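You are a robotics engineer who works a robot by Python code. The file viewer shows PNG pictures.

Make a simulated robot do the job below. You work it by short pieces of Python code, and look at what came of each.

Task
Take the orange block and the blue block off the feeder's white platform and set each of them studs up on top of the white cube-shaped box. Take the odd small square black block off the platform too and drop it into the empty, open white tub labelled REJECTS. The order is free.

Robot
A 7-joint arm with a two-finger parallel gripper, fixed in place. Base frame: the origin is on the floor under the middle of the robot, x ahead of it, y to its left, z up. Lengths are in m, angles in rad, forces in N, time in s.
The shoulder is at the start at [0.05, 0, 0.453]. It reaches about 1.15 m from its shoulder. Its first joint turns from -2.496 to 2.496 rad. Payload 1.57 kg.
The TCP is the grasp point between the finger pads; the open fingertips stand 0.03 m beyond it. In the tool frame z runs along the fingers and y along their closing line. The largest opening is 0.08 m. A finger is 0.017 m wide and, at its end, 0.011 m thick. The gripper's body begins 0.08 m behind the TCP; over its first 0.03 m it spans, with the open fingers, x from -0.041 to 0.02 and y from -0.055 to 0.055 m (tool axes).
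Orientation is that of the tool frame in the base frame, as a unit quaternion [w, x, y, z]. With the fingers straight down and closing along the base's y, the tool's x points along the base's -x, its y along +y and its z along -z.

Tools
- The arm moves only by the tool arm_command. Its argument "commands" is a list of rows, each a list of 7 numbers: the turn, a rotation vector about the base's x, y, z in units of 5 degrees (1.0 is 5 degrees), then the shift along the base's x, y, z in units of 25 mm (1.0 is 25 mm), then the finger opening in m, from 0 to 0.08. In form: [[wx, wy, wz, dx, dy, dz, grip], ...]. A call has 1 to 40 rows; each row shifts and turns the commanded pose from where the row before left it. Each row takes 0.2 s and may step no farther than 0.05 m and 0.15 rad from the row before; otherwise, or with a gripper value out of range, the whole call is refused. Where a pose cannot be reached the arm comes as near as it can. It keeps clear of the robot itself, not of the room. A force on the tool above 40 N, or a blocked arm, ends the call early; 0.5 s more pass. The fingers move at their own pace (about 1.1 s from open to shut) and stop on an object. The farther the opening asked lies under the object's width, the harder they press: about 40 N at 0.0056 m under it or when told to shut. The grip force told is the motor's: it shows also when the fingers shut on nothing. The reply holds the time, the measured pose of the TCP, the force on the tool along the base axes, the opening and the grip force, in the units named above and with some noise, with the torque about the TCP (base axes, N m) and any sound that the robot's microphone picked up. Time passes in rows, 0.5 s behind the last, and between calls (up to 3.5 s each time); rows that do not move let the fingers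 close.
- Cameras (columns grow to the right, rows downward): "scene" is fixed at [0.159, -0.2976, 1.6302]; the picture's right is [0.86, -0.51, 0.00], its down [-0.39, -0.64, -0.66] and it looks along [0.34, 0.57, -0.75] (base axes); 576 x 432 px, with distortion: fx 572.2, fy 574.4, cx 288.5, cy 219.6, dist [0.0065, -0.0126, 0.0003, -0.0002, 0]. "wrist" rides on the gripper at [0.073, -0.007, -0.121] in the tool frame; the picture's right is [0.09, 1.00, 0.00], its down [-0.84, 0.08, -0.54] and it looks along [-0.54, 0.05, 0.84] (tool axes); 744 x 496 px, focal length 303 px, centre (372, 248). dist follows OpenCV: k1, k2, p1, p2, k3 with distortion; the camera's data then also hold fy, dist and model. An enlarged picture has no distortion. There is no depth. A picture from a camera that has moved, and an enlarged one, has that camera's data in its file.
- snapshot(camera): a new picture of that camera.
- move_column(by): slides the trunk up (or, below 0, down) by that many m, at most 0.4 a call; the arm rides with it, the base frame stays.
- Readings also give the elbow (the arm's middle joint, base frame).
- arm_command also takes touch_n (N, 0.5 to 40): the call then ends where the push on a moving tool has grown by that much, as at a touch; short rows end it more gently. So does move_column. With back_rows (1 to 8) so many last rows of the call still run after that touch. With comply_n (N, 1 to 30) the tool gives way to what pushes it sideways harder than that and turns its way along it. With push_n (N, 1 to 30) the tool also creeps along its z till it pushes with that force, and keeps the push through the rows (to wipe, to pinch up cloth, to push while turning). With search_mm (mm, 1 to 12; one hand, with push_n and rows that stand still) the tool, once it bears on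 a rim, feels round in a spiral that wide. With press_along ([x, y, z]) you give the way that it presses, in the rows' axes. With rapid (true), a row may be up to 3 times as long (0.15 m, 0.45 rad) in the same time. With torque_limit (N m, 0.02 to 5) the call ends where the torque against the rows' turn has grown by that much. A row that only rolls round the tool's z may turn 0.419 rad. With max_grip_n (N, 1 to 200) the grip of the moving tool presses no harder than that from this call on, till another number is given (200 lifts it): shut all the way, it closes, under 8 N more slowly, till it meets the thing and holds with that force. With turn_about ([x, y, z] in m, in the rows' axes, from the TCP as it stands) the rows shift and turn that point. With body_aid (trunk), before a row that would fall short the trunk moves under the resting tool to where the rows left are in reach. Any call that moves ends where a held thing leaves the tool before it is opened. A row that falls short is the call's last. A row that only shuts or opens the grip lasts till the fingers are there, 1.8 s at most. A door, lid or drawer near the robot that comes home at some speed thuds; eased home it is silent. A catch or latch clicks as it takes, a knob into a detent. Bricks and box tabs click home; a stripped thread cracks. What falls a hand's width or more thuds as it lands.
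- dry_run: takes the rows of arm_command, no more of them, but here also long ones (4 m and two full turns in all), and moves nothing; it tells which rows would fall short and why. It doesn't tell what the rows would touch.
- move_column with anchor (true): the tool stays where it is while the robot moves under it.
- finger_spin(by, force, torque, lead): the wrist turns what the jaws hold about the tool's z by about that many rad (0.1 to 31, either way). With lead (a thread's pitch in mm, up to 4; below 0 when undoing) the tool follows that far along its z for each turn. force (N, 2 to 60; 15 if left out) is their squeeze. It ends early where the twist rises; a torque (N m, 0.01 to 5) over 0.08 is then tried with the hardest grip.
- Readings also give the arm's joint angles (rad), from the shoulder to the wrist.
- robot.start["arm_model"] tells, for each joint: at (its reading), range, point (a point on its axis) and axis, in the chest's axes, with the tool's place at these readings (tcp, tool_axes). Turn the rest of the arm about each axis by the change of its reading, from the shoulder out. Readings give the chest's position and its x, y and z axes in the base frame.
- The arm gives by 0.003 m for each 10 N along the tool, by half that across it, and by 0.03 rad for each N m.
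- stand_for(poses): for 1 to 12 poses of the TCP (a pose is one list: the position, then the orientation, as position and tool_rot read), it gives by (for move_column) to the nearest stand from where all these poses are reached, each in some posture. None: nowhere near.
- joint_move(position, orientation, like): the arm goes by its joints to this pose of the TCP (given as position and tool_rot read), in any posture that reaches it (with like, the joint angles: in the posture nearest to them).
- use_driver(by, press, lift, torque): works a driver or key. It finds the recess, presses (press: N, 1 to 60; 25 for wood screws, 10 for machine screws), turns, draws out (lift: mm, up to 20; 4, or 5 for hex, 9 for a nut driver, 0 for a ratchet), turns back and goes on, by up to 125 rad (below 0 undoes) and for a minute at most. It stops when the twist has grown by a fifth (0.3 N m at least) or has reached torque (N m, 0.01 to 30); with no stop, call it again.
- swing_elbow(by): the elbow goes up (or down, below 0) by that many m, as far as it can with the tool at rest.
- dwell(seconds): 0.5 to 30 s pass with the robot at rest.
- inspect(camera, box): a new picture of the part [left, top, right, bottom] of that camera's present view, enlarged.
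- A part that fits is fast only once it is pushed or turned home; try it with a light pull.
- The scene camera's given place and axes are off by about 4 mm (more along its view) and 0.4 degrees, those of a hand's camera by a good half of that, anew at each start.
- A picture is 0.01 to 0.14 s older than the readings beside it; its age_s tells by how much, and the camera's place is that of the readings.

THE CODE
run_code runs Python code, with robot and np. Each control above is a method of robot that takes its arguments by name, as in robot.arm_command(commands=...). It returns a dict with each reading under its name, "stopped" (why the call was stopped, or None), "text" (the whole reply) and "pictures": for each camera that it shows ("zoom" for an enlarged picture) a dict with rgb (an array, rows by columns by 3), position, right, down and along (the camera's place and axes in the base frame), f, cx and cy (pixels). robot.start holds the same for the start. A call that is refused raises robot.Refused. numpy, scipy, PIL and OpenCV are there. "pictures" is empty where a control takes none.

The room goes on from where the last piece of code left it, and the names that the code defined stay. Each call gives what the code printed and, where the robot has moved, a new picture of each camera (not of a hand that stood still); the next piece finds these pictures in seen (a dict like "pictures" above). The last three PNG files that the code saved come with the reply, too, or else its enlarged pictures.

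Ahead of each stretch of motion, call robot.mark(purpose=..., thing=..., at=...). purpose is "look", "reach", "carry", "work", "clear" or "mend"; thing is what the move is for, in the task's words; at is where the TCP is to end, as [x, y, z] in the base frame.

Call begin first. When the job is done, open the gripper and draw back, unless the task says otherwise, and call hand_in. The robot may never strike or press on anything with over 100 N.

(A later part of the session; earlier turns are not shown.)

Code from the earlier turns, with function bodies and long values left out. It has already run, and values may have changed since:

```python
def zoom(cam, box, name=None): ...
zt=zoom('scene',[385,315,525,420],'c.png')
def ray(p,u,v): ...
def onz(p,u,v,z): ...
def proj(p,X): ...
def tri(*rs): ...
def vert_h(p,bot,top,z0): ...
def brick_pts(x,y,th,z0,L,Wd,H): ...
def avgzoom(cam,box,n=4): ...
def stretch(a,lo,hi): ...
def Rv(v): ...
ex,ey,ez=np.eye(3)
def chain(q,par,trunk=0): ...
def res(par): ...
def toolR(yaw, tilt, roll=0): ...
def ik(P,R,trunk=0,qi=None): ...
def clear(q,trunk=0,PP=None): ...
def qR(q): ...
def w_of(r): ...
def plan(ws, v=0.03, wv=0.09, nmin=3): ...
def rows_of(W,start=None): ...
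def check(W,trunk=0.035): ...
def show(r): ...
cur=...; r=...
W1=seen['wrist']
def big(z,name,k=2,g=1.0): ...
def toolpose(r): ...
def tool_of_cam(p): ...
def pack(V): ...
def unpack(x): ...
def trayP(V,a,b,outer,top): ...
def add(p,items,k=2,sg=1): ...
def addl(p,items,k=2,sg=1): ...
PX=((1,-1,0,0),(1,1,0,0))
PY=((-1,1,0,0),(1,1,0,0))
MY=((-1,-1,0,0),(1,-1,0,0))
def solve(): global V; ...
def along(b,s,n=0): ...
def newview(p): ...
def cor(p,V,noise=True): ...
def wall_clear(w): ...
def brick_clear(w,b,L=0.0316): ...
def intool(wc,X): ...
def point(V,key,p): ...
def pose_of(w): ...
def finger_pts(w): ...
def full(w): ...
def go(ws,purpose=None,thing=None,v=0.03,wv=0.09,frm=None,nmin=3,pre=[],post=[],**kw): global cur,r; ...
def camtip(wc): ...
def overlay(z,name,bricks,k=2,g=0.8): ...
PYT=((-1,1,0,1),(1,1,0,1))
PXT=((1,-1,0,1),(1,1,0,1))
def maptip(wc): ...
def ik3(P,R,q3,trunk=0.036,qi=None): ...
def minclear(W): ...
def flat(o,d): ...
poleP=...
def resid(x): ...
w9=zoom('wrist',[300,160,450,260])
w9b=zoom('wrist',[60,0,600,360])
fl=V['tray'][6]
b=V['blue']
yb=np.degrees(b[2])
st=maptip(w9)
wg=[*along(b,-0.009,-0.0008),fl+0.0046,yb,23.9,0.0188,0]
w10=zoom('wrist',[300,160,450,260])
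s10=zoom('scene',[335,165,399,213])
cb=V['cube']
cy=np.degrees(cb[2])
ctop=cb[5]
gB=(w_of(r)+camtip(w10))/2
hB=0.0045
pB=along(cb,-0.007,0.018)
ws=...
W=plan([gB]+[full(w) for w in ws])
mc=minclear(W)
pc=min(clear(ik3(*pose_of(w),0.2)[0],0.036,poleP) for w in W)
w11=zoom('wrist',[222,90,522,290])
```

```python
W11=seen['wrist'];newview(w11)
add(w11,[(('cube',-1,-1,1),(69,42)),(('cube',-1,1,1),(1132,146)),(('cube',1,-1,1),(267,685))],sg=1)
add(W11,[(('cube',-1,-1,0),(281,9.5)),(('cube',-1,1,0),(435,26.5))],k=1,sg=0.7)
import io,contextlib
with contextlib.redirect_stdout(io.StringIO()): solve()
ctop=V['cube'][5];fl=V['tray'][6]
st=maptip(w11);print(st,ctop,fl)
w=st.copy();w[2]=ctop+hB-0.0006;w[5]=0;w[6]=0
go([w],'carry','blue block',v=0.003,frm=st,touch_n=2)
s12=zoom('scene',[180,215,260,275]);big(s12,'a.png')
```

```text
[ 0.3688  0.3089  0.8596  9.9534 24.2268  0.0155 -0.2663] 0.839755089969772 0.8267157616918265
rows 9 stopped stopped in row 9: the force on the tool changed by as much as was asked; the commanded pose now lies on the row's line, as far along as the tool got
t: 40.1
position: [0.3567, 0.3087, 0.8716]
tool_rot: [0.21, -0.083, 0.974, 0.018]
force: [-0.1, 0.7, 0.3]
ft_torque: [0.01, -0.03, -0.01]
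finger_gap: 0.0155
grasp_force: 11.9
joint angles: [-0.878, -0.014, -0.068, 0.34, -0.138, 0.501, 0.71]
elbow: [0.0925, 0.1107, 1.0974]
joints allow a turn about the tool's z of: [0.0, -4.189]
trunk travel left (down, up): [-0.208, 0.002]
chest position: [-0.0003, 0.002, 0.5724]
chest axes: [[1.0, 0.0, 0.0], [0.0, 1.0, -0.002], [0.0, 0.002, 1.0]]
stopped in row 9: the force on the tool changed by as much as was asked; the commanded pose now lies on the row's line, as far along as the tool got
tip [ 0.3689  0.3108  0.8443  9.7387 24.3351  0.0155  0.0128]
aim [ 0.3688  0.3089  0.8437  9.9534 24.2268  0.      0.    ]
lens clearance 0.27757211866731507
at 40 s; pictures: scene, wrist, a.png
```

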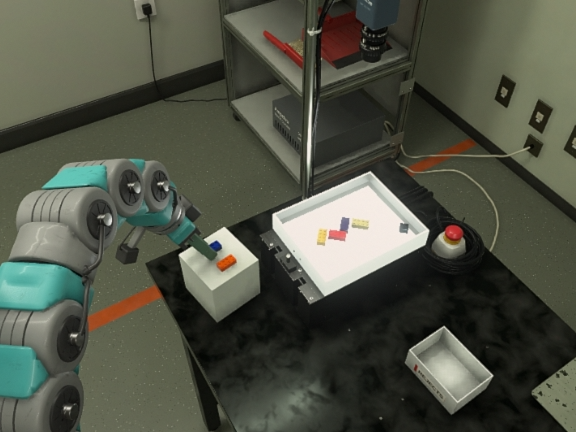

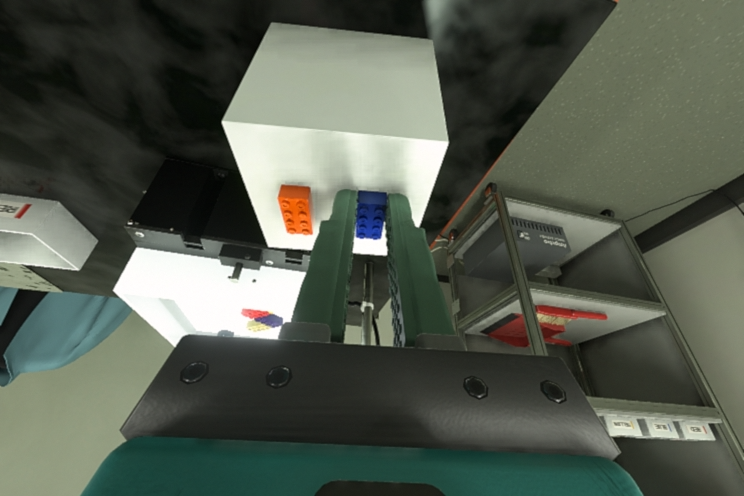

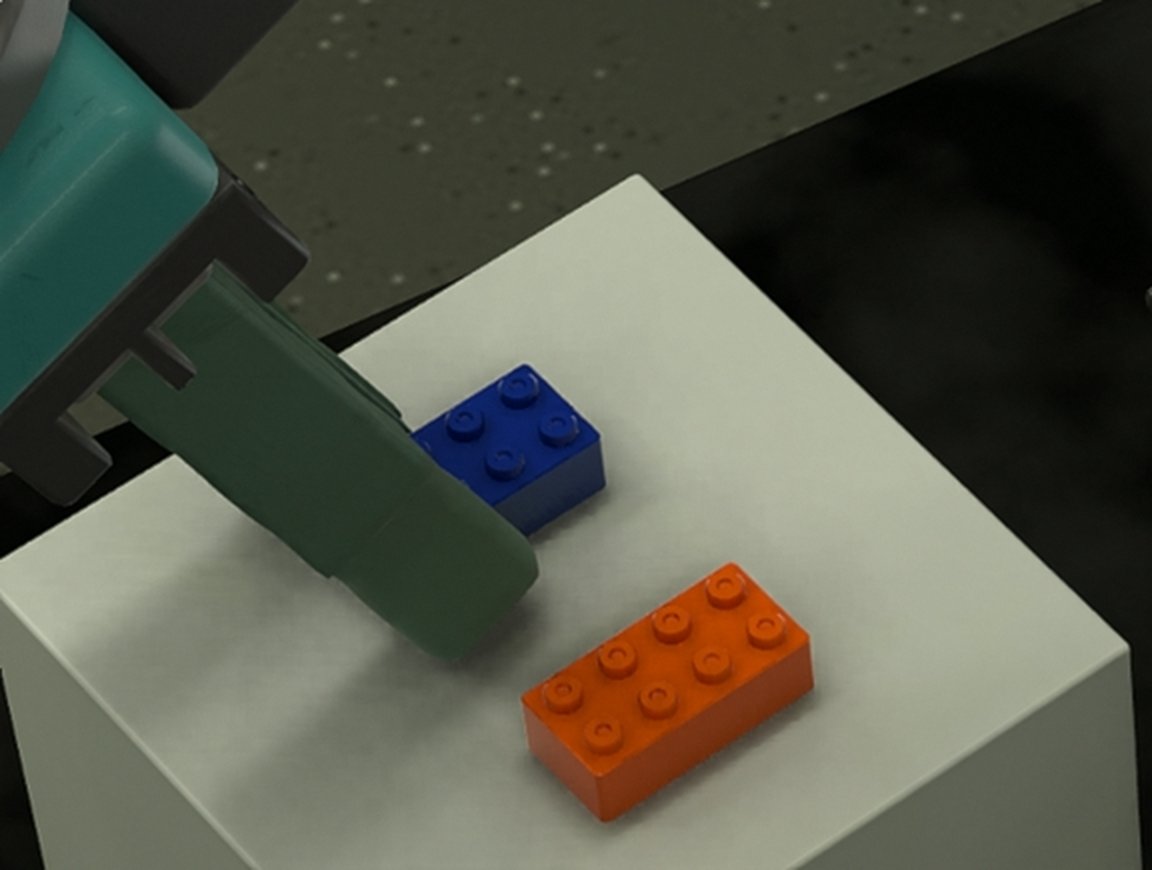

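```python
k=V['black'];kd=np.r_[k[:2],k[2]-np.pi/4];yk=np.degrees(kd[2]);print(k,yk)
wg=[*along(kd,0,0),fl+0.0045,yk,22,0.031,0];print(wall_clear(wg),brick_clear(wg,k,0.0156),ik3(*pose_of(wg),0.22))
st=w_of(r)
up=[st[0]-0.003,st[1],0.864,9.7,24.3,0.025]
ws=[[0.42,0.29,0.885,9,24.5,0.026],[0.53,0.235,0.886,6,25,0.031],[0.64,0.188,0.87,yk,24.5,0.031],[*along(kd,-0.014,0),fl+0.019,yk,23,0.031]]
W=plan([full(up)]+[full(w) for w in ws]+[wg]);mc=minclear(W);print(mc);assert min(mc)>0.03
go([up],'clear','blue block',v=0.02,pre=[[0,0,0,0,0,0,0.025]])
go(ws,'reach','black block',v=0.03,frm=cur)
w13=zoom('wrist',[300,150,450,250]);overlay(w13,'a.png',['black']);print('camtip',camtip(w13))
w13b=zoom('wrist',[200,20,680,340]);overlay(w13b,'b.png',['black'])
```

```text
[0.7038 0.1854 0.8503] 3.7184896407753305
[  1.4672  96.6089  10.0542 164.153    0.8523] [4.4731 4.4731] (array([-0.7987,  0.2794,  0.22  , -0.0434, -0.4586,  0.6659,  0.0603]), np.float64(1.5253741531391388e-11))
[np.float64(0.068), np.float64(0.067), np.float64(0.067)]
rows 5 stopped None
t: 41.9
position: [0.3531, 0.3076, 0.8907]
tool_rot: [0.21, -0.083, 0.974, 0.018]
force: [-0.4, 1.6, 0.2]
ft_torque: [0.01, 0.0, 0.0]
finger_gap: 0.0253
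grasp_force: 0.1
joint angles: [-0.874, -0.01, -0.068, 0.318, -0.14, 0.525, 0.698]
elbow: [0.092, 0.1099, 1.1026]
joints allow a turn about the tool's z of: [0.0, -4.189]
trunk travel left (down, up): [-0.208, 0.002]
chest position: [-0.0003, 0.002, 0.5724]
chest axes: [[1.0, 0.0, 0.0], [0.0, 1.0, -0.002], [0.0, 0.002, 1.0]]
tip [ 0.3653  0.3097  0.8634  9.7387 24.3351  0.0253  0.0128]
aim [ 0.3659  0.3108  0.864   9.7    24.3     0.025   0.    ]
lens clearance 0.2717251849693152
rows 16 stopped None
t: 46.2
position: [0.6782, 0.182, 0.8726]
tool_rot: [0.198, -0.031, 0.98, 0.007]
force: [0.4, -0.5, -0.2]
ft_torque: [-0.01, -0.02, 0.03]
finger_gap: 0.0315
grasp_force: 0.0
joint angles: [-0.588, 0.216, 0.122, 0.063, -0.328, 0.606, 0.19]
elbow: [0.3591, 0.1123, 1.0308]
joints allow a turn about the tool's z of: [2.967, -3.142]
trunk travel left (down, up): [-0.208, 0.002]
chest position: [0.0005, 0.0014, 0.5725]
chest axes: [[1.0, 0.0, -0.0019], [0.0, 1.0, -0.0019], [0.0019, 0.0019, 1.0]]
tip [ 0.6898  0.1828  0.845   3.6055 22.8472  0.0315  0.0897]
aim [ 0.6899  0.1845  0.8457  3.7185 23.      0.031   0.    ]
lens clearance 0.0680463473059533
camtip [ 0.6887  0.1812  0.8458  3.7633 22.8698  0.0315  0.1417]
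at 46 s; pictures: scene, wrist, a.png, b.png
```

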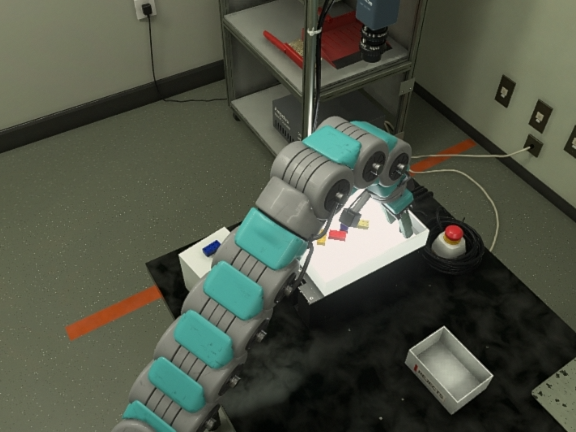

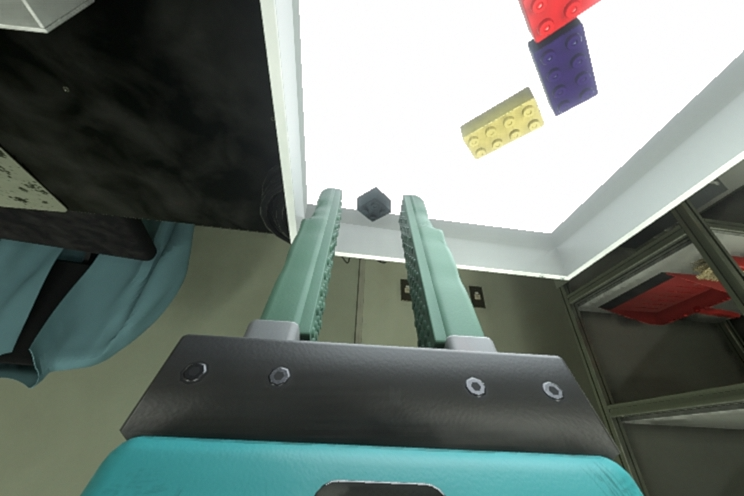

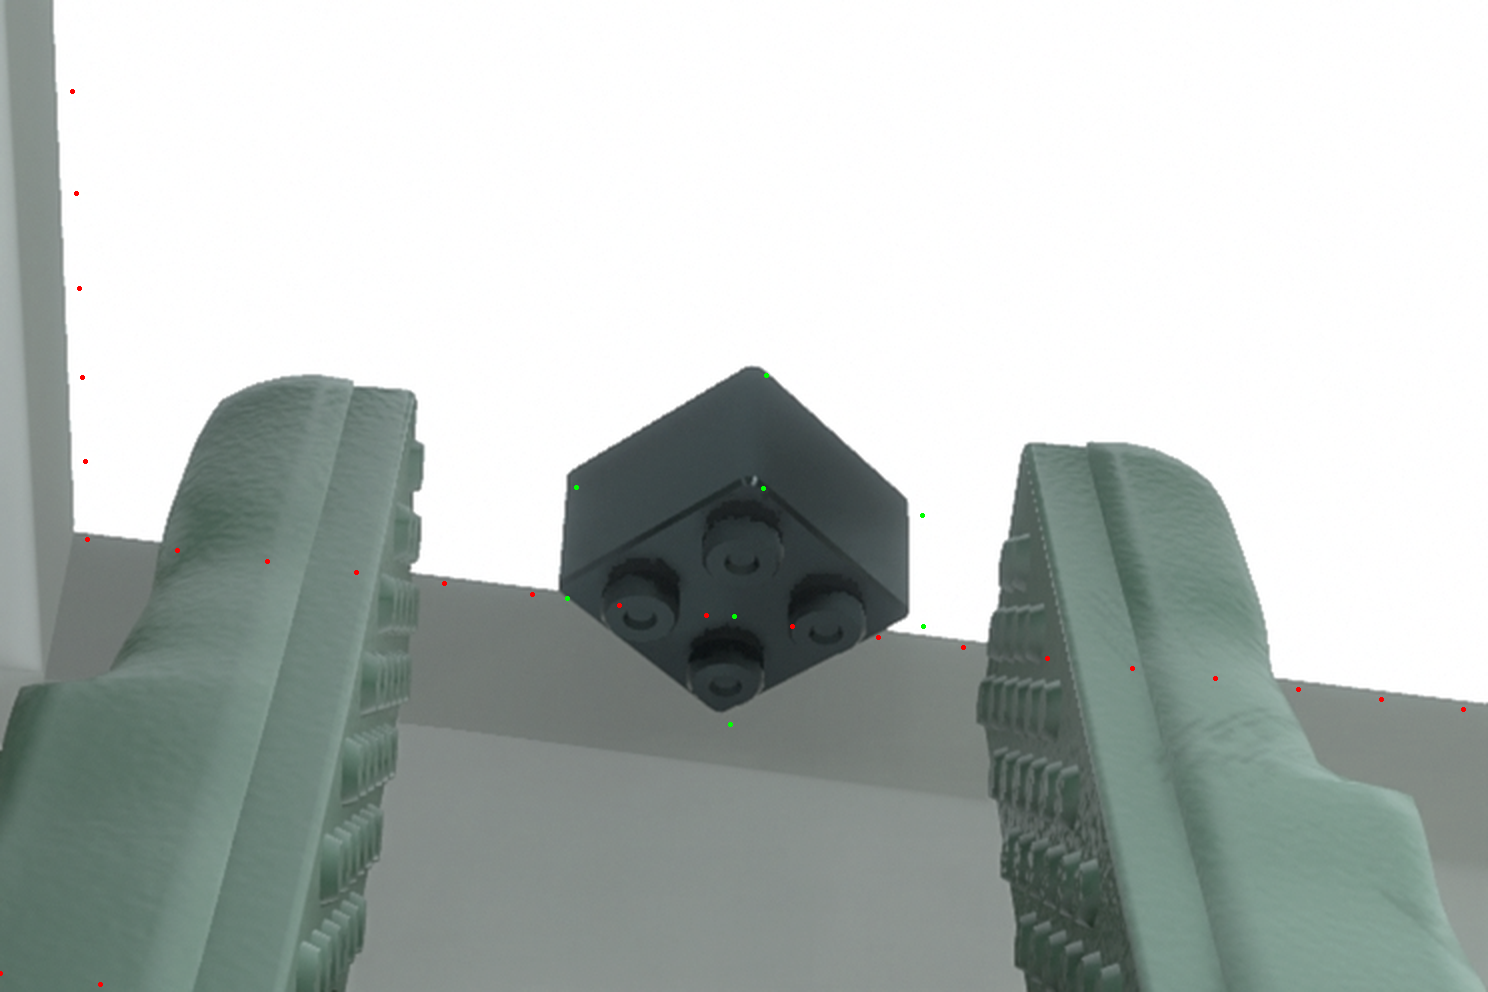

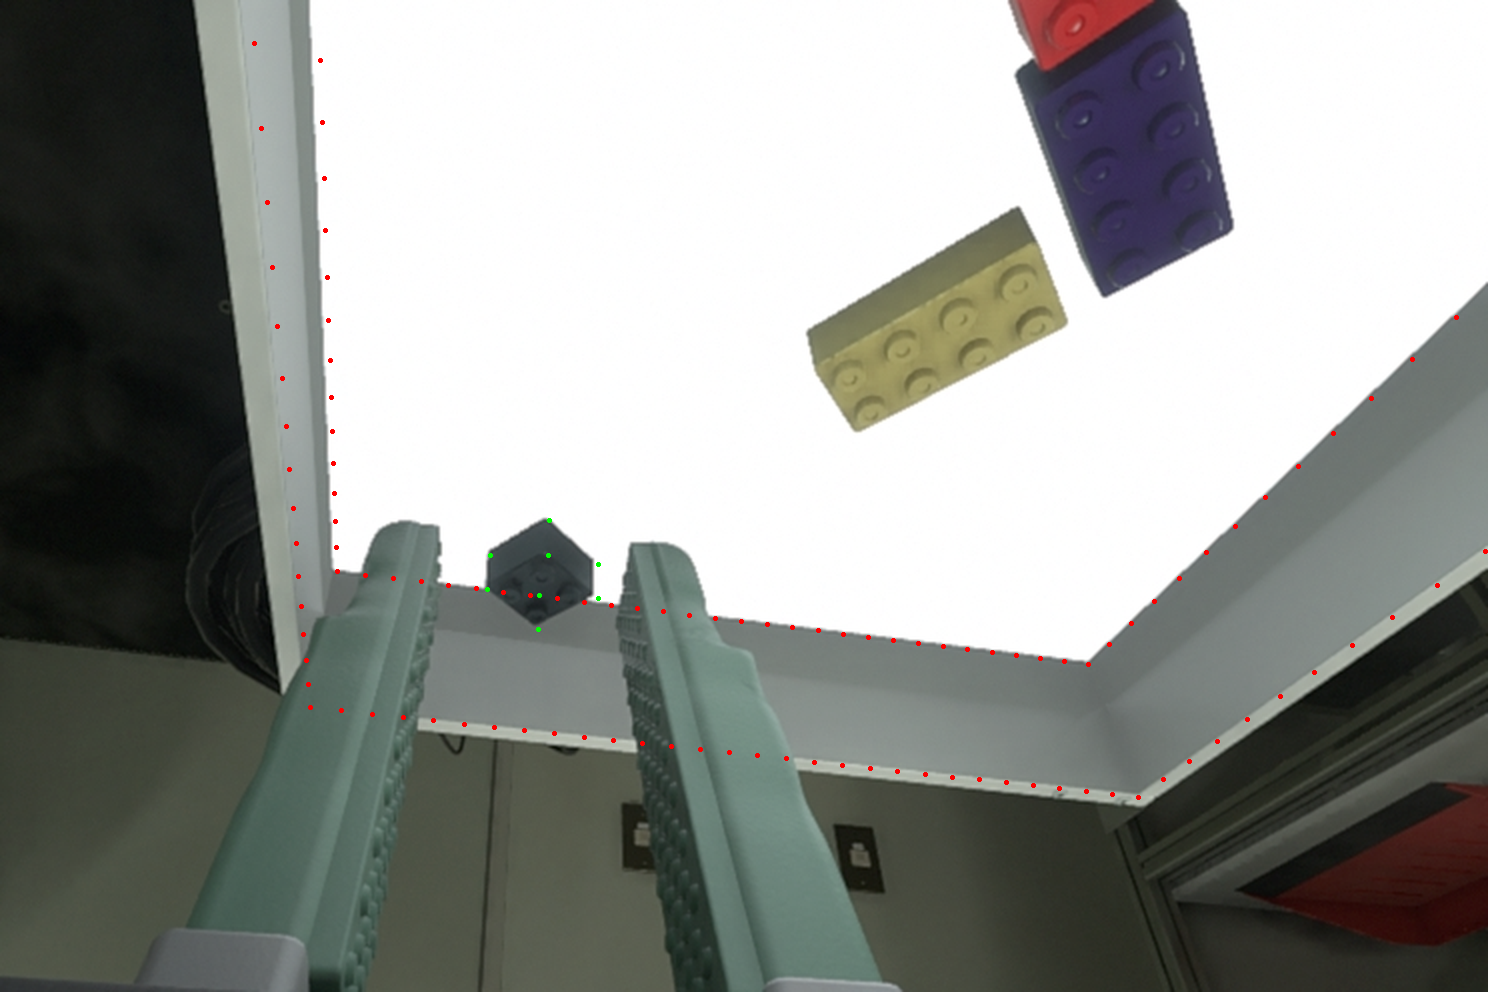

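```python
newview(w13)
add(w13,[(('black','b0'),(755,362)),(('black','b3'),(566,476)),(('black','b1'),(910,500)),(('black','t3'),(557,591)),(('black','t1'),(912,616)),(('black','t2'),(719,715)),(('tray',1,-1,0,0),(74,532))],sg=1.2)
addl(w13,[(MY,(52,0)),(PX,(1487,704)),(PX,(420,573))],sg=1.2)
add(w13b,[(('tray',1,1,0,0),(1088,662)),(('tray',1,1,1,1),(1146,806))])
addl(w13b,[(MY,(309,0)),(PY,(1487,282)),(PYT,(1487,545)),(PXT,(420,716))])
with contextlib.redirect_stdout(io.StringIO()): solve()
fl=V['tray'][6];k=V['black'];kd=np.r_[k[:2],k[2]-np.pi/4];yk=np.degrees(kd[2])
st=maptip(w13);print(st,k,yk,fl)
wg=[*along(kd,-0.0003,0),fl+0.0045,yk-0.7,22,0.028,0];print(wall_clear(wg),brick_clear(wg,k,0.0156))
go([wg],'reach','black block',v=0.006,frm=st,touch_n=3)
w14=zoom('wrist',[300,150,450,250]);overlay(w14,'a.png',['black']);print('camtip',camtip(w14))
w14b=zoom('wrist',[200,20,680,340]);overlay(w14b,'b.png',['black'])
```

```text
[ 0.6894  0.182   0.8457  3.7128 22.8659  0.0315  0.1738] [0.7035 0.1853 0.8513] 3.7753851900923032 0.826822003593044
[  2.1949  98.0061  11.7175 164.1164   0.8523] [2.9765 2.9664]
rows 7 stopped None
t: 47.9
position: [0.6937, 0.1859, 0.8594]
tool_rot: [0.192, -0.026, 0.981, 0.008]
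force: [0.4, -0.1, 2.2]
ft_torque: [-0.05, 0.01, -0.02]
finger_gap: 0.0283
grasp_force: 0.1
joint angles: [-0.649, 0.241, 0.154, 0.033, -0.368, 0.62, 0.171]
elbow: [0.3767, 0.1254, 1.0136]
joints allow a turn about the tool's z of: [2.967, -3.142]
trunk travel left (down, up): [-0.208, 0.002]
chest position: [0.0002, 0.0023, 0.5736]
chest axes: [[1.0, 0.0, -0.002], [0.0, 1.0, -0.002], [0.002, 0.002, 1.0]]
tip [ 0.705   0.1867  0.8316  2.9672 22.1562  0.0283  0.3534]
aim [ 0.7032  0.1852  0.8313  3.0754 22.      0.028   0.    ]
lens clearance 0.06868127137989291
camtip [ 0.7036  0.1861  0.8305  2.8445 22.0945  0.0283  0.3131]
at 48 s; pictures: scene, wrist, a.png, b.png
```

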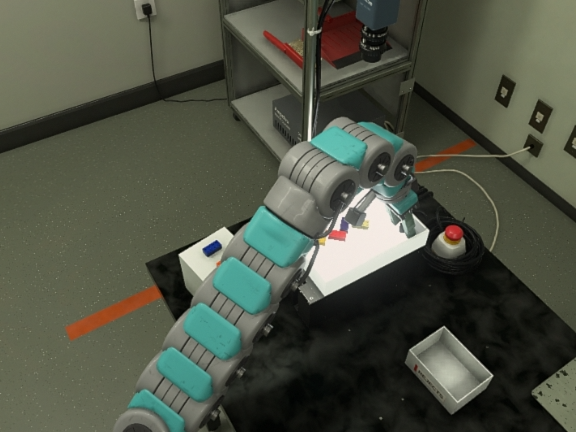

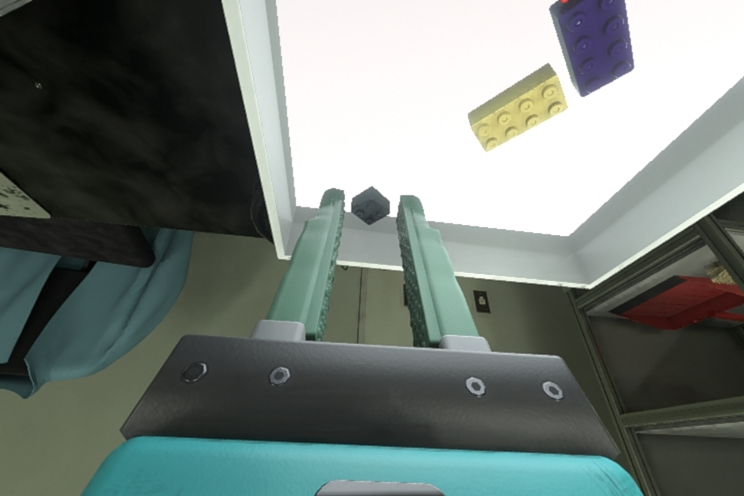

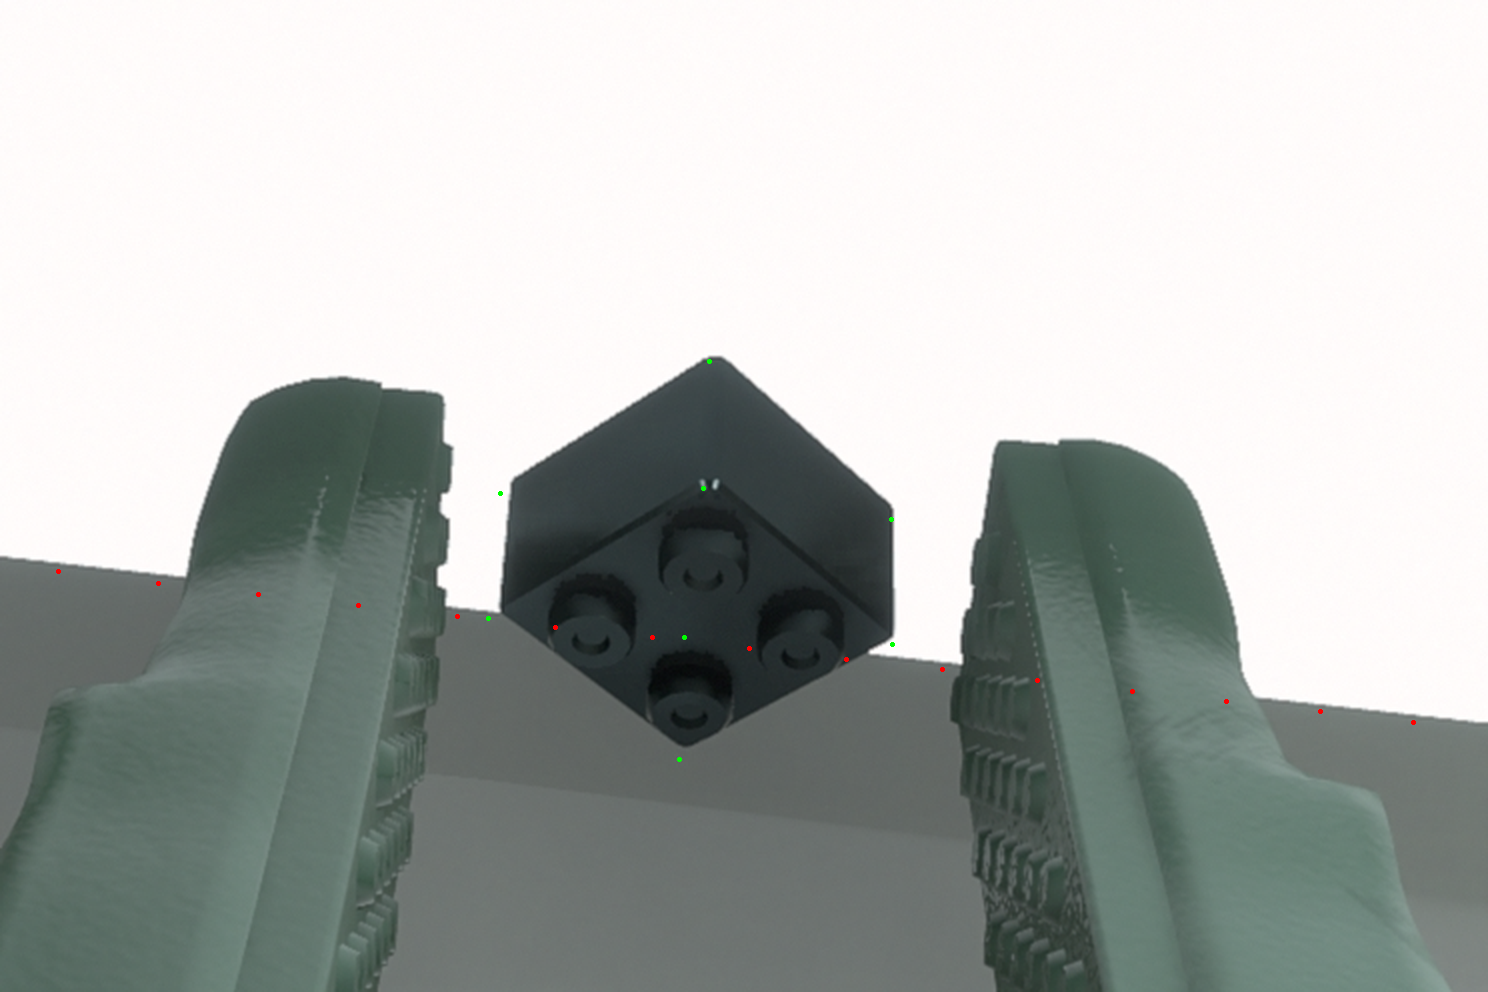

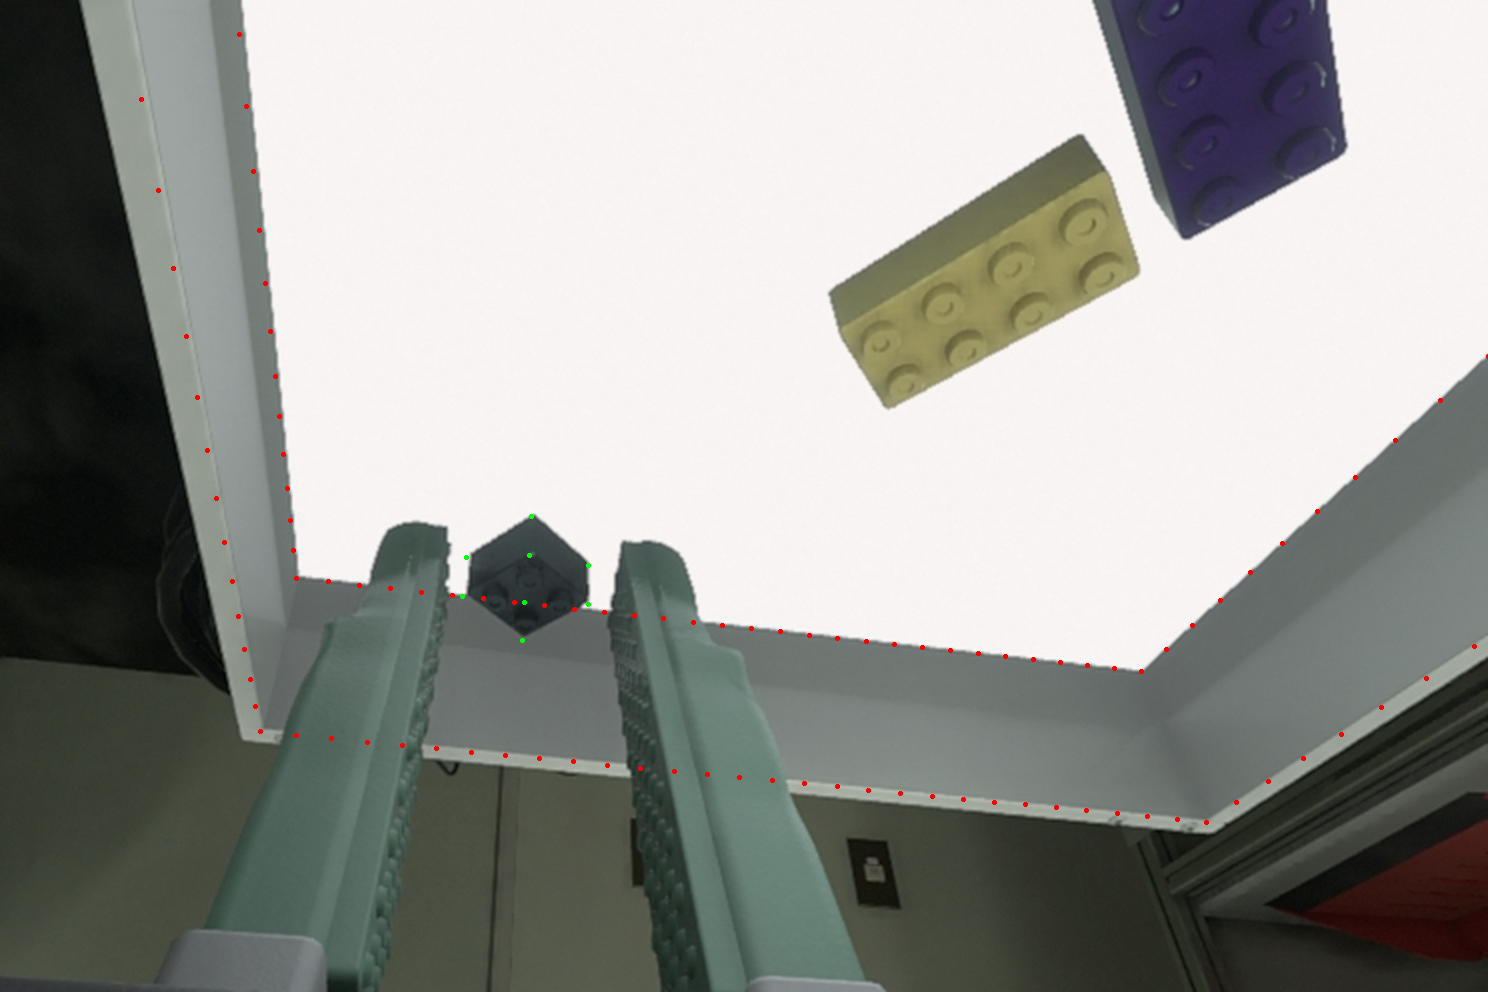

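```python
robot.mark(purpose='reach',thing='black block',at=list(r['position']))
r=robot.arm_command(commands=[[0,0,0,0,0,0,0.0]],max_grip_n=12);show(r);cur[5]=0
w15=zoom('wrist',[300,150,450,250]);big(w15,'a.png',g=0.8)
czt=cor(zt,V);tz=V['cube'][4]
hs=[vert_h(czt,b_,t_,tz)[1][2] for b_,t_ in [((273,409),(300,359)),((82,197),(101,145)),((415,303),(444,251))]]
tubz=np.mean(hs);TP=np.array([onz(czt,*uv,tubz) for uv in [(300,359),(101,145),(242,48),(444,251)]]);print(TP,TP.mean(0))
print(proj(cor(W1,V),TP))
```

```text
t: 49.1
position: [0.6938, 0.1864, 0.8594]
tool_rot: [0.19, -0.026, 0.981, 0.006]
force: [-1.1, -1.0, 1.3]
mean force: [0.02, -0.04, 0.89]
ft_torque: [0.01, -0.01, 0.0]
finger_gap: 0.0217
grasp_force: 8.8
joint angles: [-0.648, 0.244, 0.152, 0.028, -0.367, 0.625, 0.168]
elbow: [0.3797, 0.1286, 1.0062]
joints allow a turn about the tool's z of: [2.967, -3.142]
trunk travel left (down, up): [-0.208, 0.002]
chest position: [0.0001, 0.0023, 0.5736]
chest axes: [[1.0, 0.0, -0.002], [0.0, 1.0, -0.002], [0.002, 0.002, 1.0]]
tip [ 0.705   0.1871  0.8316  3.0137 21.9255  0.0217  0.117 ]
[[ 0.5837 -0.108   0.7852]
 [ 0.5765  0.0004  0.7852]
 [ 0.6548  0.0054  0.7852]
 [ 0.6614 -0.1037  0.7852]] [ 0.6191 -0.0515  0.7852]
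[[100.3453 177.3301]
 [184.8976 153.7077]
 [241.2222 208.3229]
 [165.5645 223.1925]]
at 49 s; pictures: scene, wrist, a.png
```

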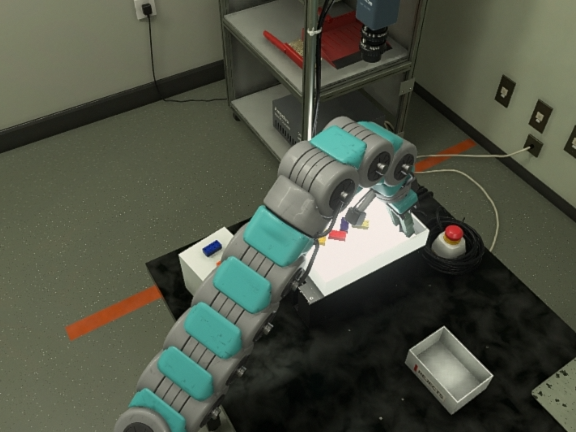

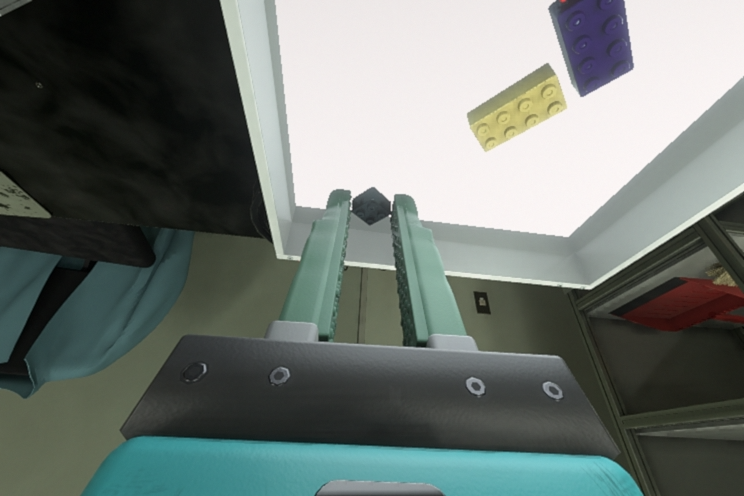

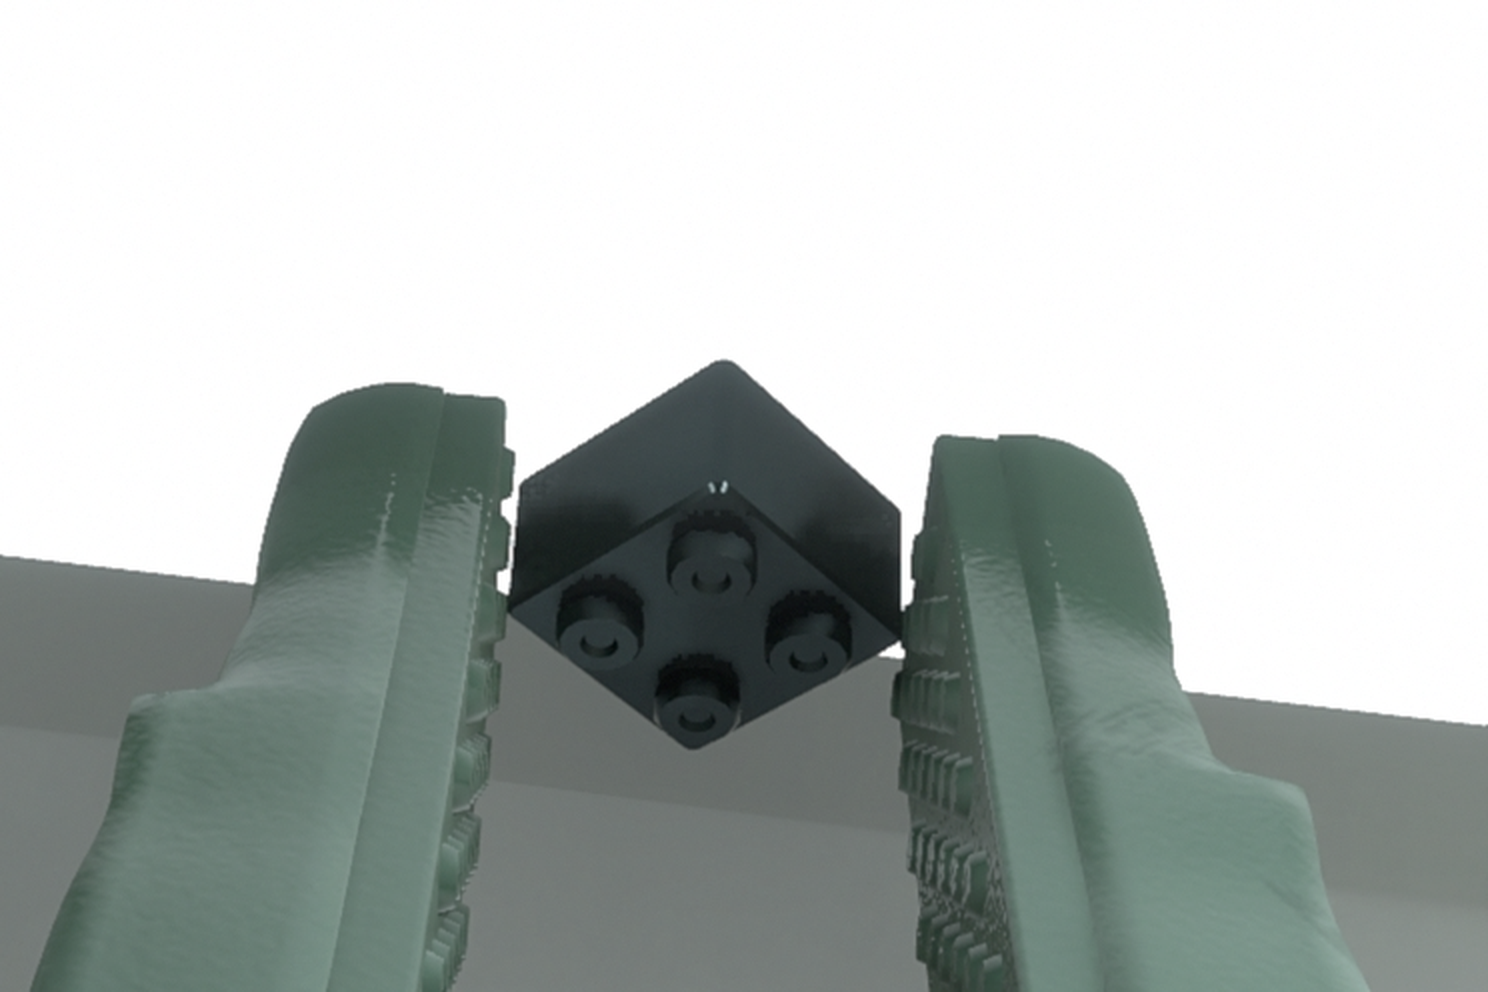

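```python
tc=TP.mean(0)
ws=[[0.69,0.186,0.85,3,23.5,0],[0.665,0.172,0.879,3,25.5,0],[0.643,0.11,0.881,3,24.5,0],[0.624,0.01,0.85,3,20,0],[0.616,-0.046,0.808,3,16,0],[tc[0],tc[1],0.763,3,14,0]]
W=plan([w_of(r)]+[full(w) for w in ws],v=0.025);mc=minclear(W);print(mc)
for w in W[:9]:
    w=w.copy();w[5]=0.022;print(w,wall_clear(w).round(1))
assert min(mc)>0.03
go(ws,'carry','black block',v=0.025)
```

```text
[np.float64(0.064), np.float64(0.063), np.float64(0.058)]
[ 0.705   0.1871  0.8316  3.0137 21.9255  0.022   0.117 ] [  0.6  99.3  16.5 166.2   1.1]
[ 0.7012  0.187   0.8362  3.009  22.3458  0.022   0.0766] [  4.4  99.8  17.  163.7   5.7]
[ 0.6938  0.1864  0.8454  3.0013 23.1315  0.022   0.0115] [ 11.8 101.3  17.8 159.1  14.7]
[ 0.6825  0.184   0.8599  3.     24.2255  0.022   0.    ] [ 23.3 105.1  17.5 153.   29.1]
[ 0.6678  0.1748  0.8777  3.     25.4313  0.022   0.    ] [ 42.9 115.8  15.3 145.8  46.8]
[ 0.6577  0.1596  0.88    3.     25.3965  0.022   0.    ] [ 52.9 131.2  14.9 137.7  49. ]
[ 0.6497  0.1358  0.8807  3.     25.0219  0.022   0.    ] [ 60.6 155.   15.9 131.1  49.9]
[ 0.6433  0.111   0.881   3.     24.5227  0.022   0.    ] [ 66.5 179.6  17.6 125.8  50.2]
[ 0.638   0.0886  0.8789  3.     23.865   0.022   0.    ] [ 70.8 201.7  32.9 120.6  48.2]
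rows 18 stopped None
t: 53.1
position: [0.6118, -0.0516, 0.7919]
tool_rot: [0.124, -0.025, 0.992, 0.005]
force: [0.2, 0.1, 0.2]
ft_torque: [-0.02, 0.0, 0.01]
finger_gap: 0.0217
grasp_force: 9.5
joint angles: [-0.377, 0.094, 0.278, 0.234, -0.548, 0.527, -0.005]
elbow: [0.3045, -0.0651, 1.0386]
joints allow a turn about the tool's z of: [3.142, -2.967]
trunk travel left (down, up): [-0.208, 0.002]
chest position: [0.0017, 0.0008, 0.5731]
chest axes: [[1.0, 0.0, -0.0015], [0.0, 1.0, -0.0006], [0.0015, 0.0006, 1.0]]
tip [ 0.6192 -0.0511  0.7628  2.8598 14.2554  0.0217  0.2199]
aim [ 0.6191 -0.0515  0.763   3.     14.      0.      0.    ]
lens clearance 0.24365932987963362
at 53 s; pictures: scene, wrist
```

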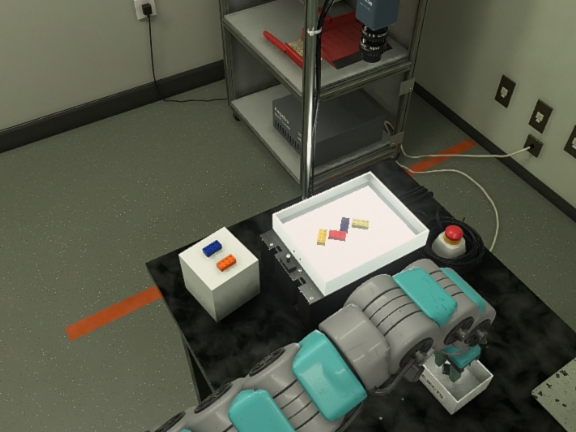

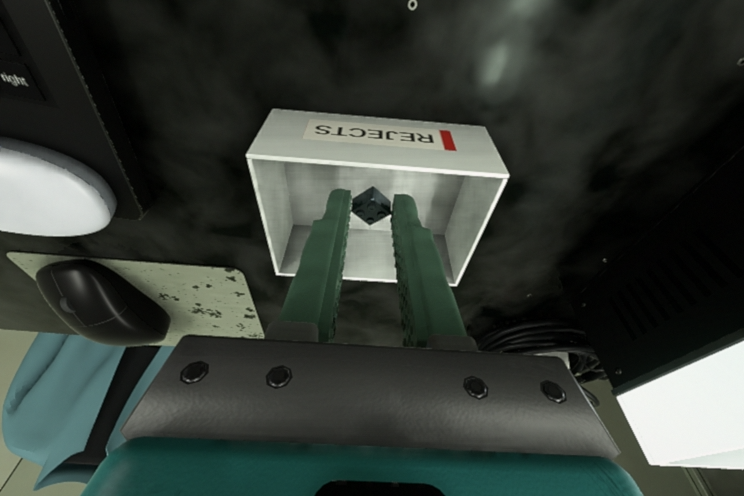

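```python
go([[0.613,-0.0515,0.805,3,17,0.04],[0.59,-0.052,0.87,3,22,0.08]],'clear','black block',v=0.025,pre=[[0,0,0,0,0,0,0.04]])
big(zoom('wrist',[240,40,510,220]),'a.png',k=1)
big(zoom('scene',[170,160,440,330]),'b.png')
big(zoom('scene',[385,315,525,420]),'c.png',k=1)
```

```text
rows 9 stopped None
t: 55.8
position: [0.5764, -0.0513, 0.8973]
tool_rot: [0.188, -0.026, 0.982, 0.003]
force: [-0.1, 0.7, 0.2]
ft_torque: [-0.03, -0.05, -0.01]
finger_gap: 0.0794
grasp_force: 0.1
joint angles: [-0.389, 0.056, 0.229, 0.204, -0.52, 0.565, -0.017]
elbow: [0.2471, -0.0648, 1.0781]
joints allow a turn about the tool's z of: [3.142, -2.967]
trunk travel left (down, up): [-0.208, 0.002]
chest position: [0.0015, 0.0008, 0.5731]
chest axes: [[1.0, 0.0, -0.0013], [0.0, 1.0, -0.0006], [0.0013, 0.0006, 1.0]]
tip [ 0.5875 -0.0508  0.8694  3.0791 21.6698  0.0794 -0.2394]
aim [ 0.59  -0.052  0.87   3.    22.     0.08   0.   ]
lens clearance 0.22744485354005373
at 56 s; pictures: scene, wrist, a.png, b.png, c.png
```

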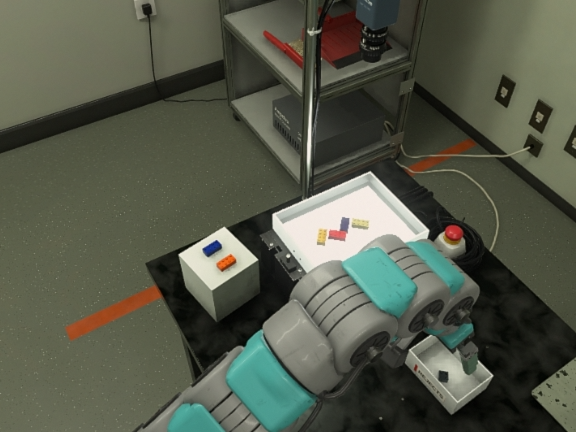

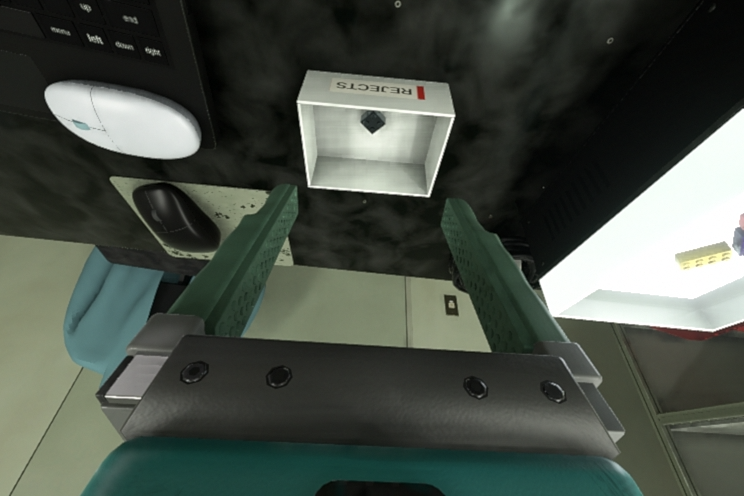

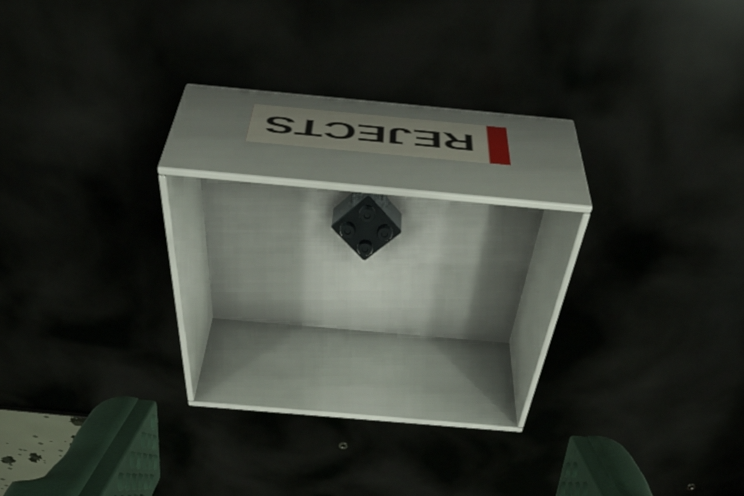

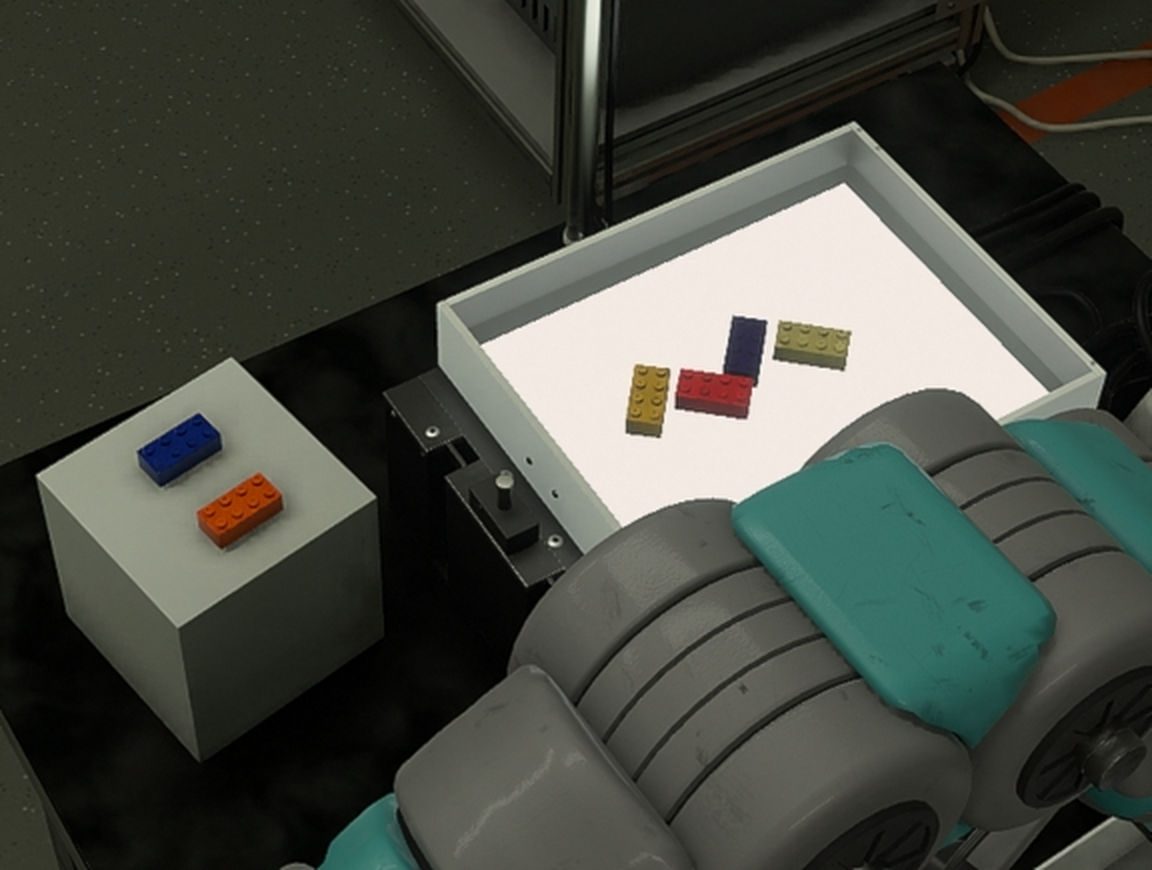

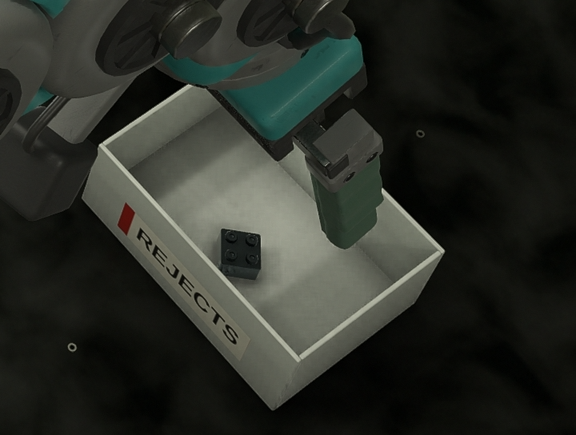

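Request:
hand_in()

```text
Handed in.
```

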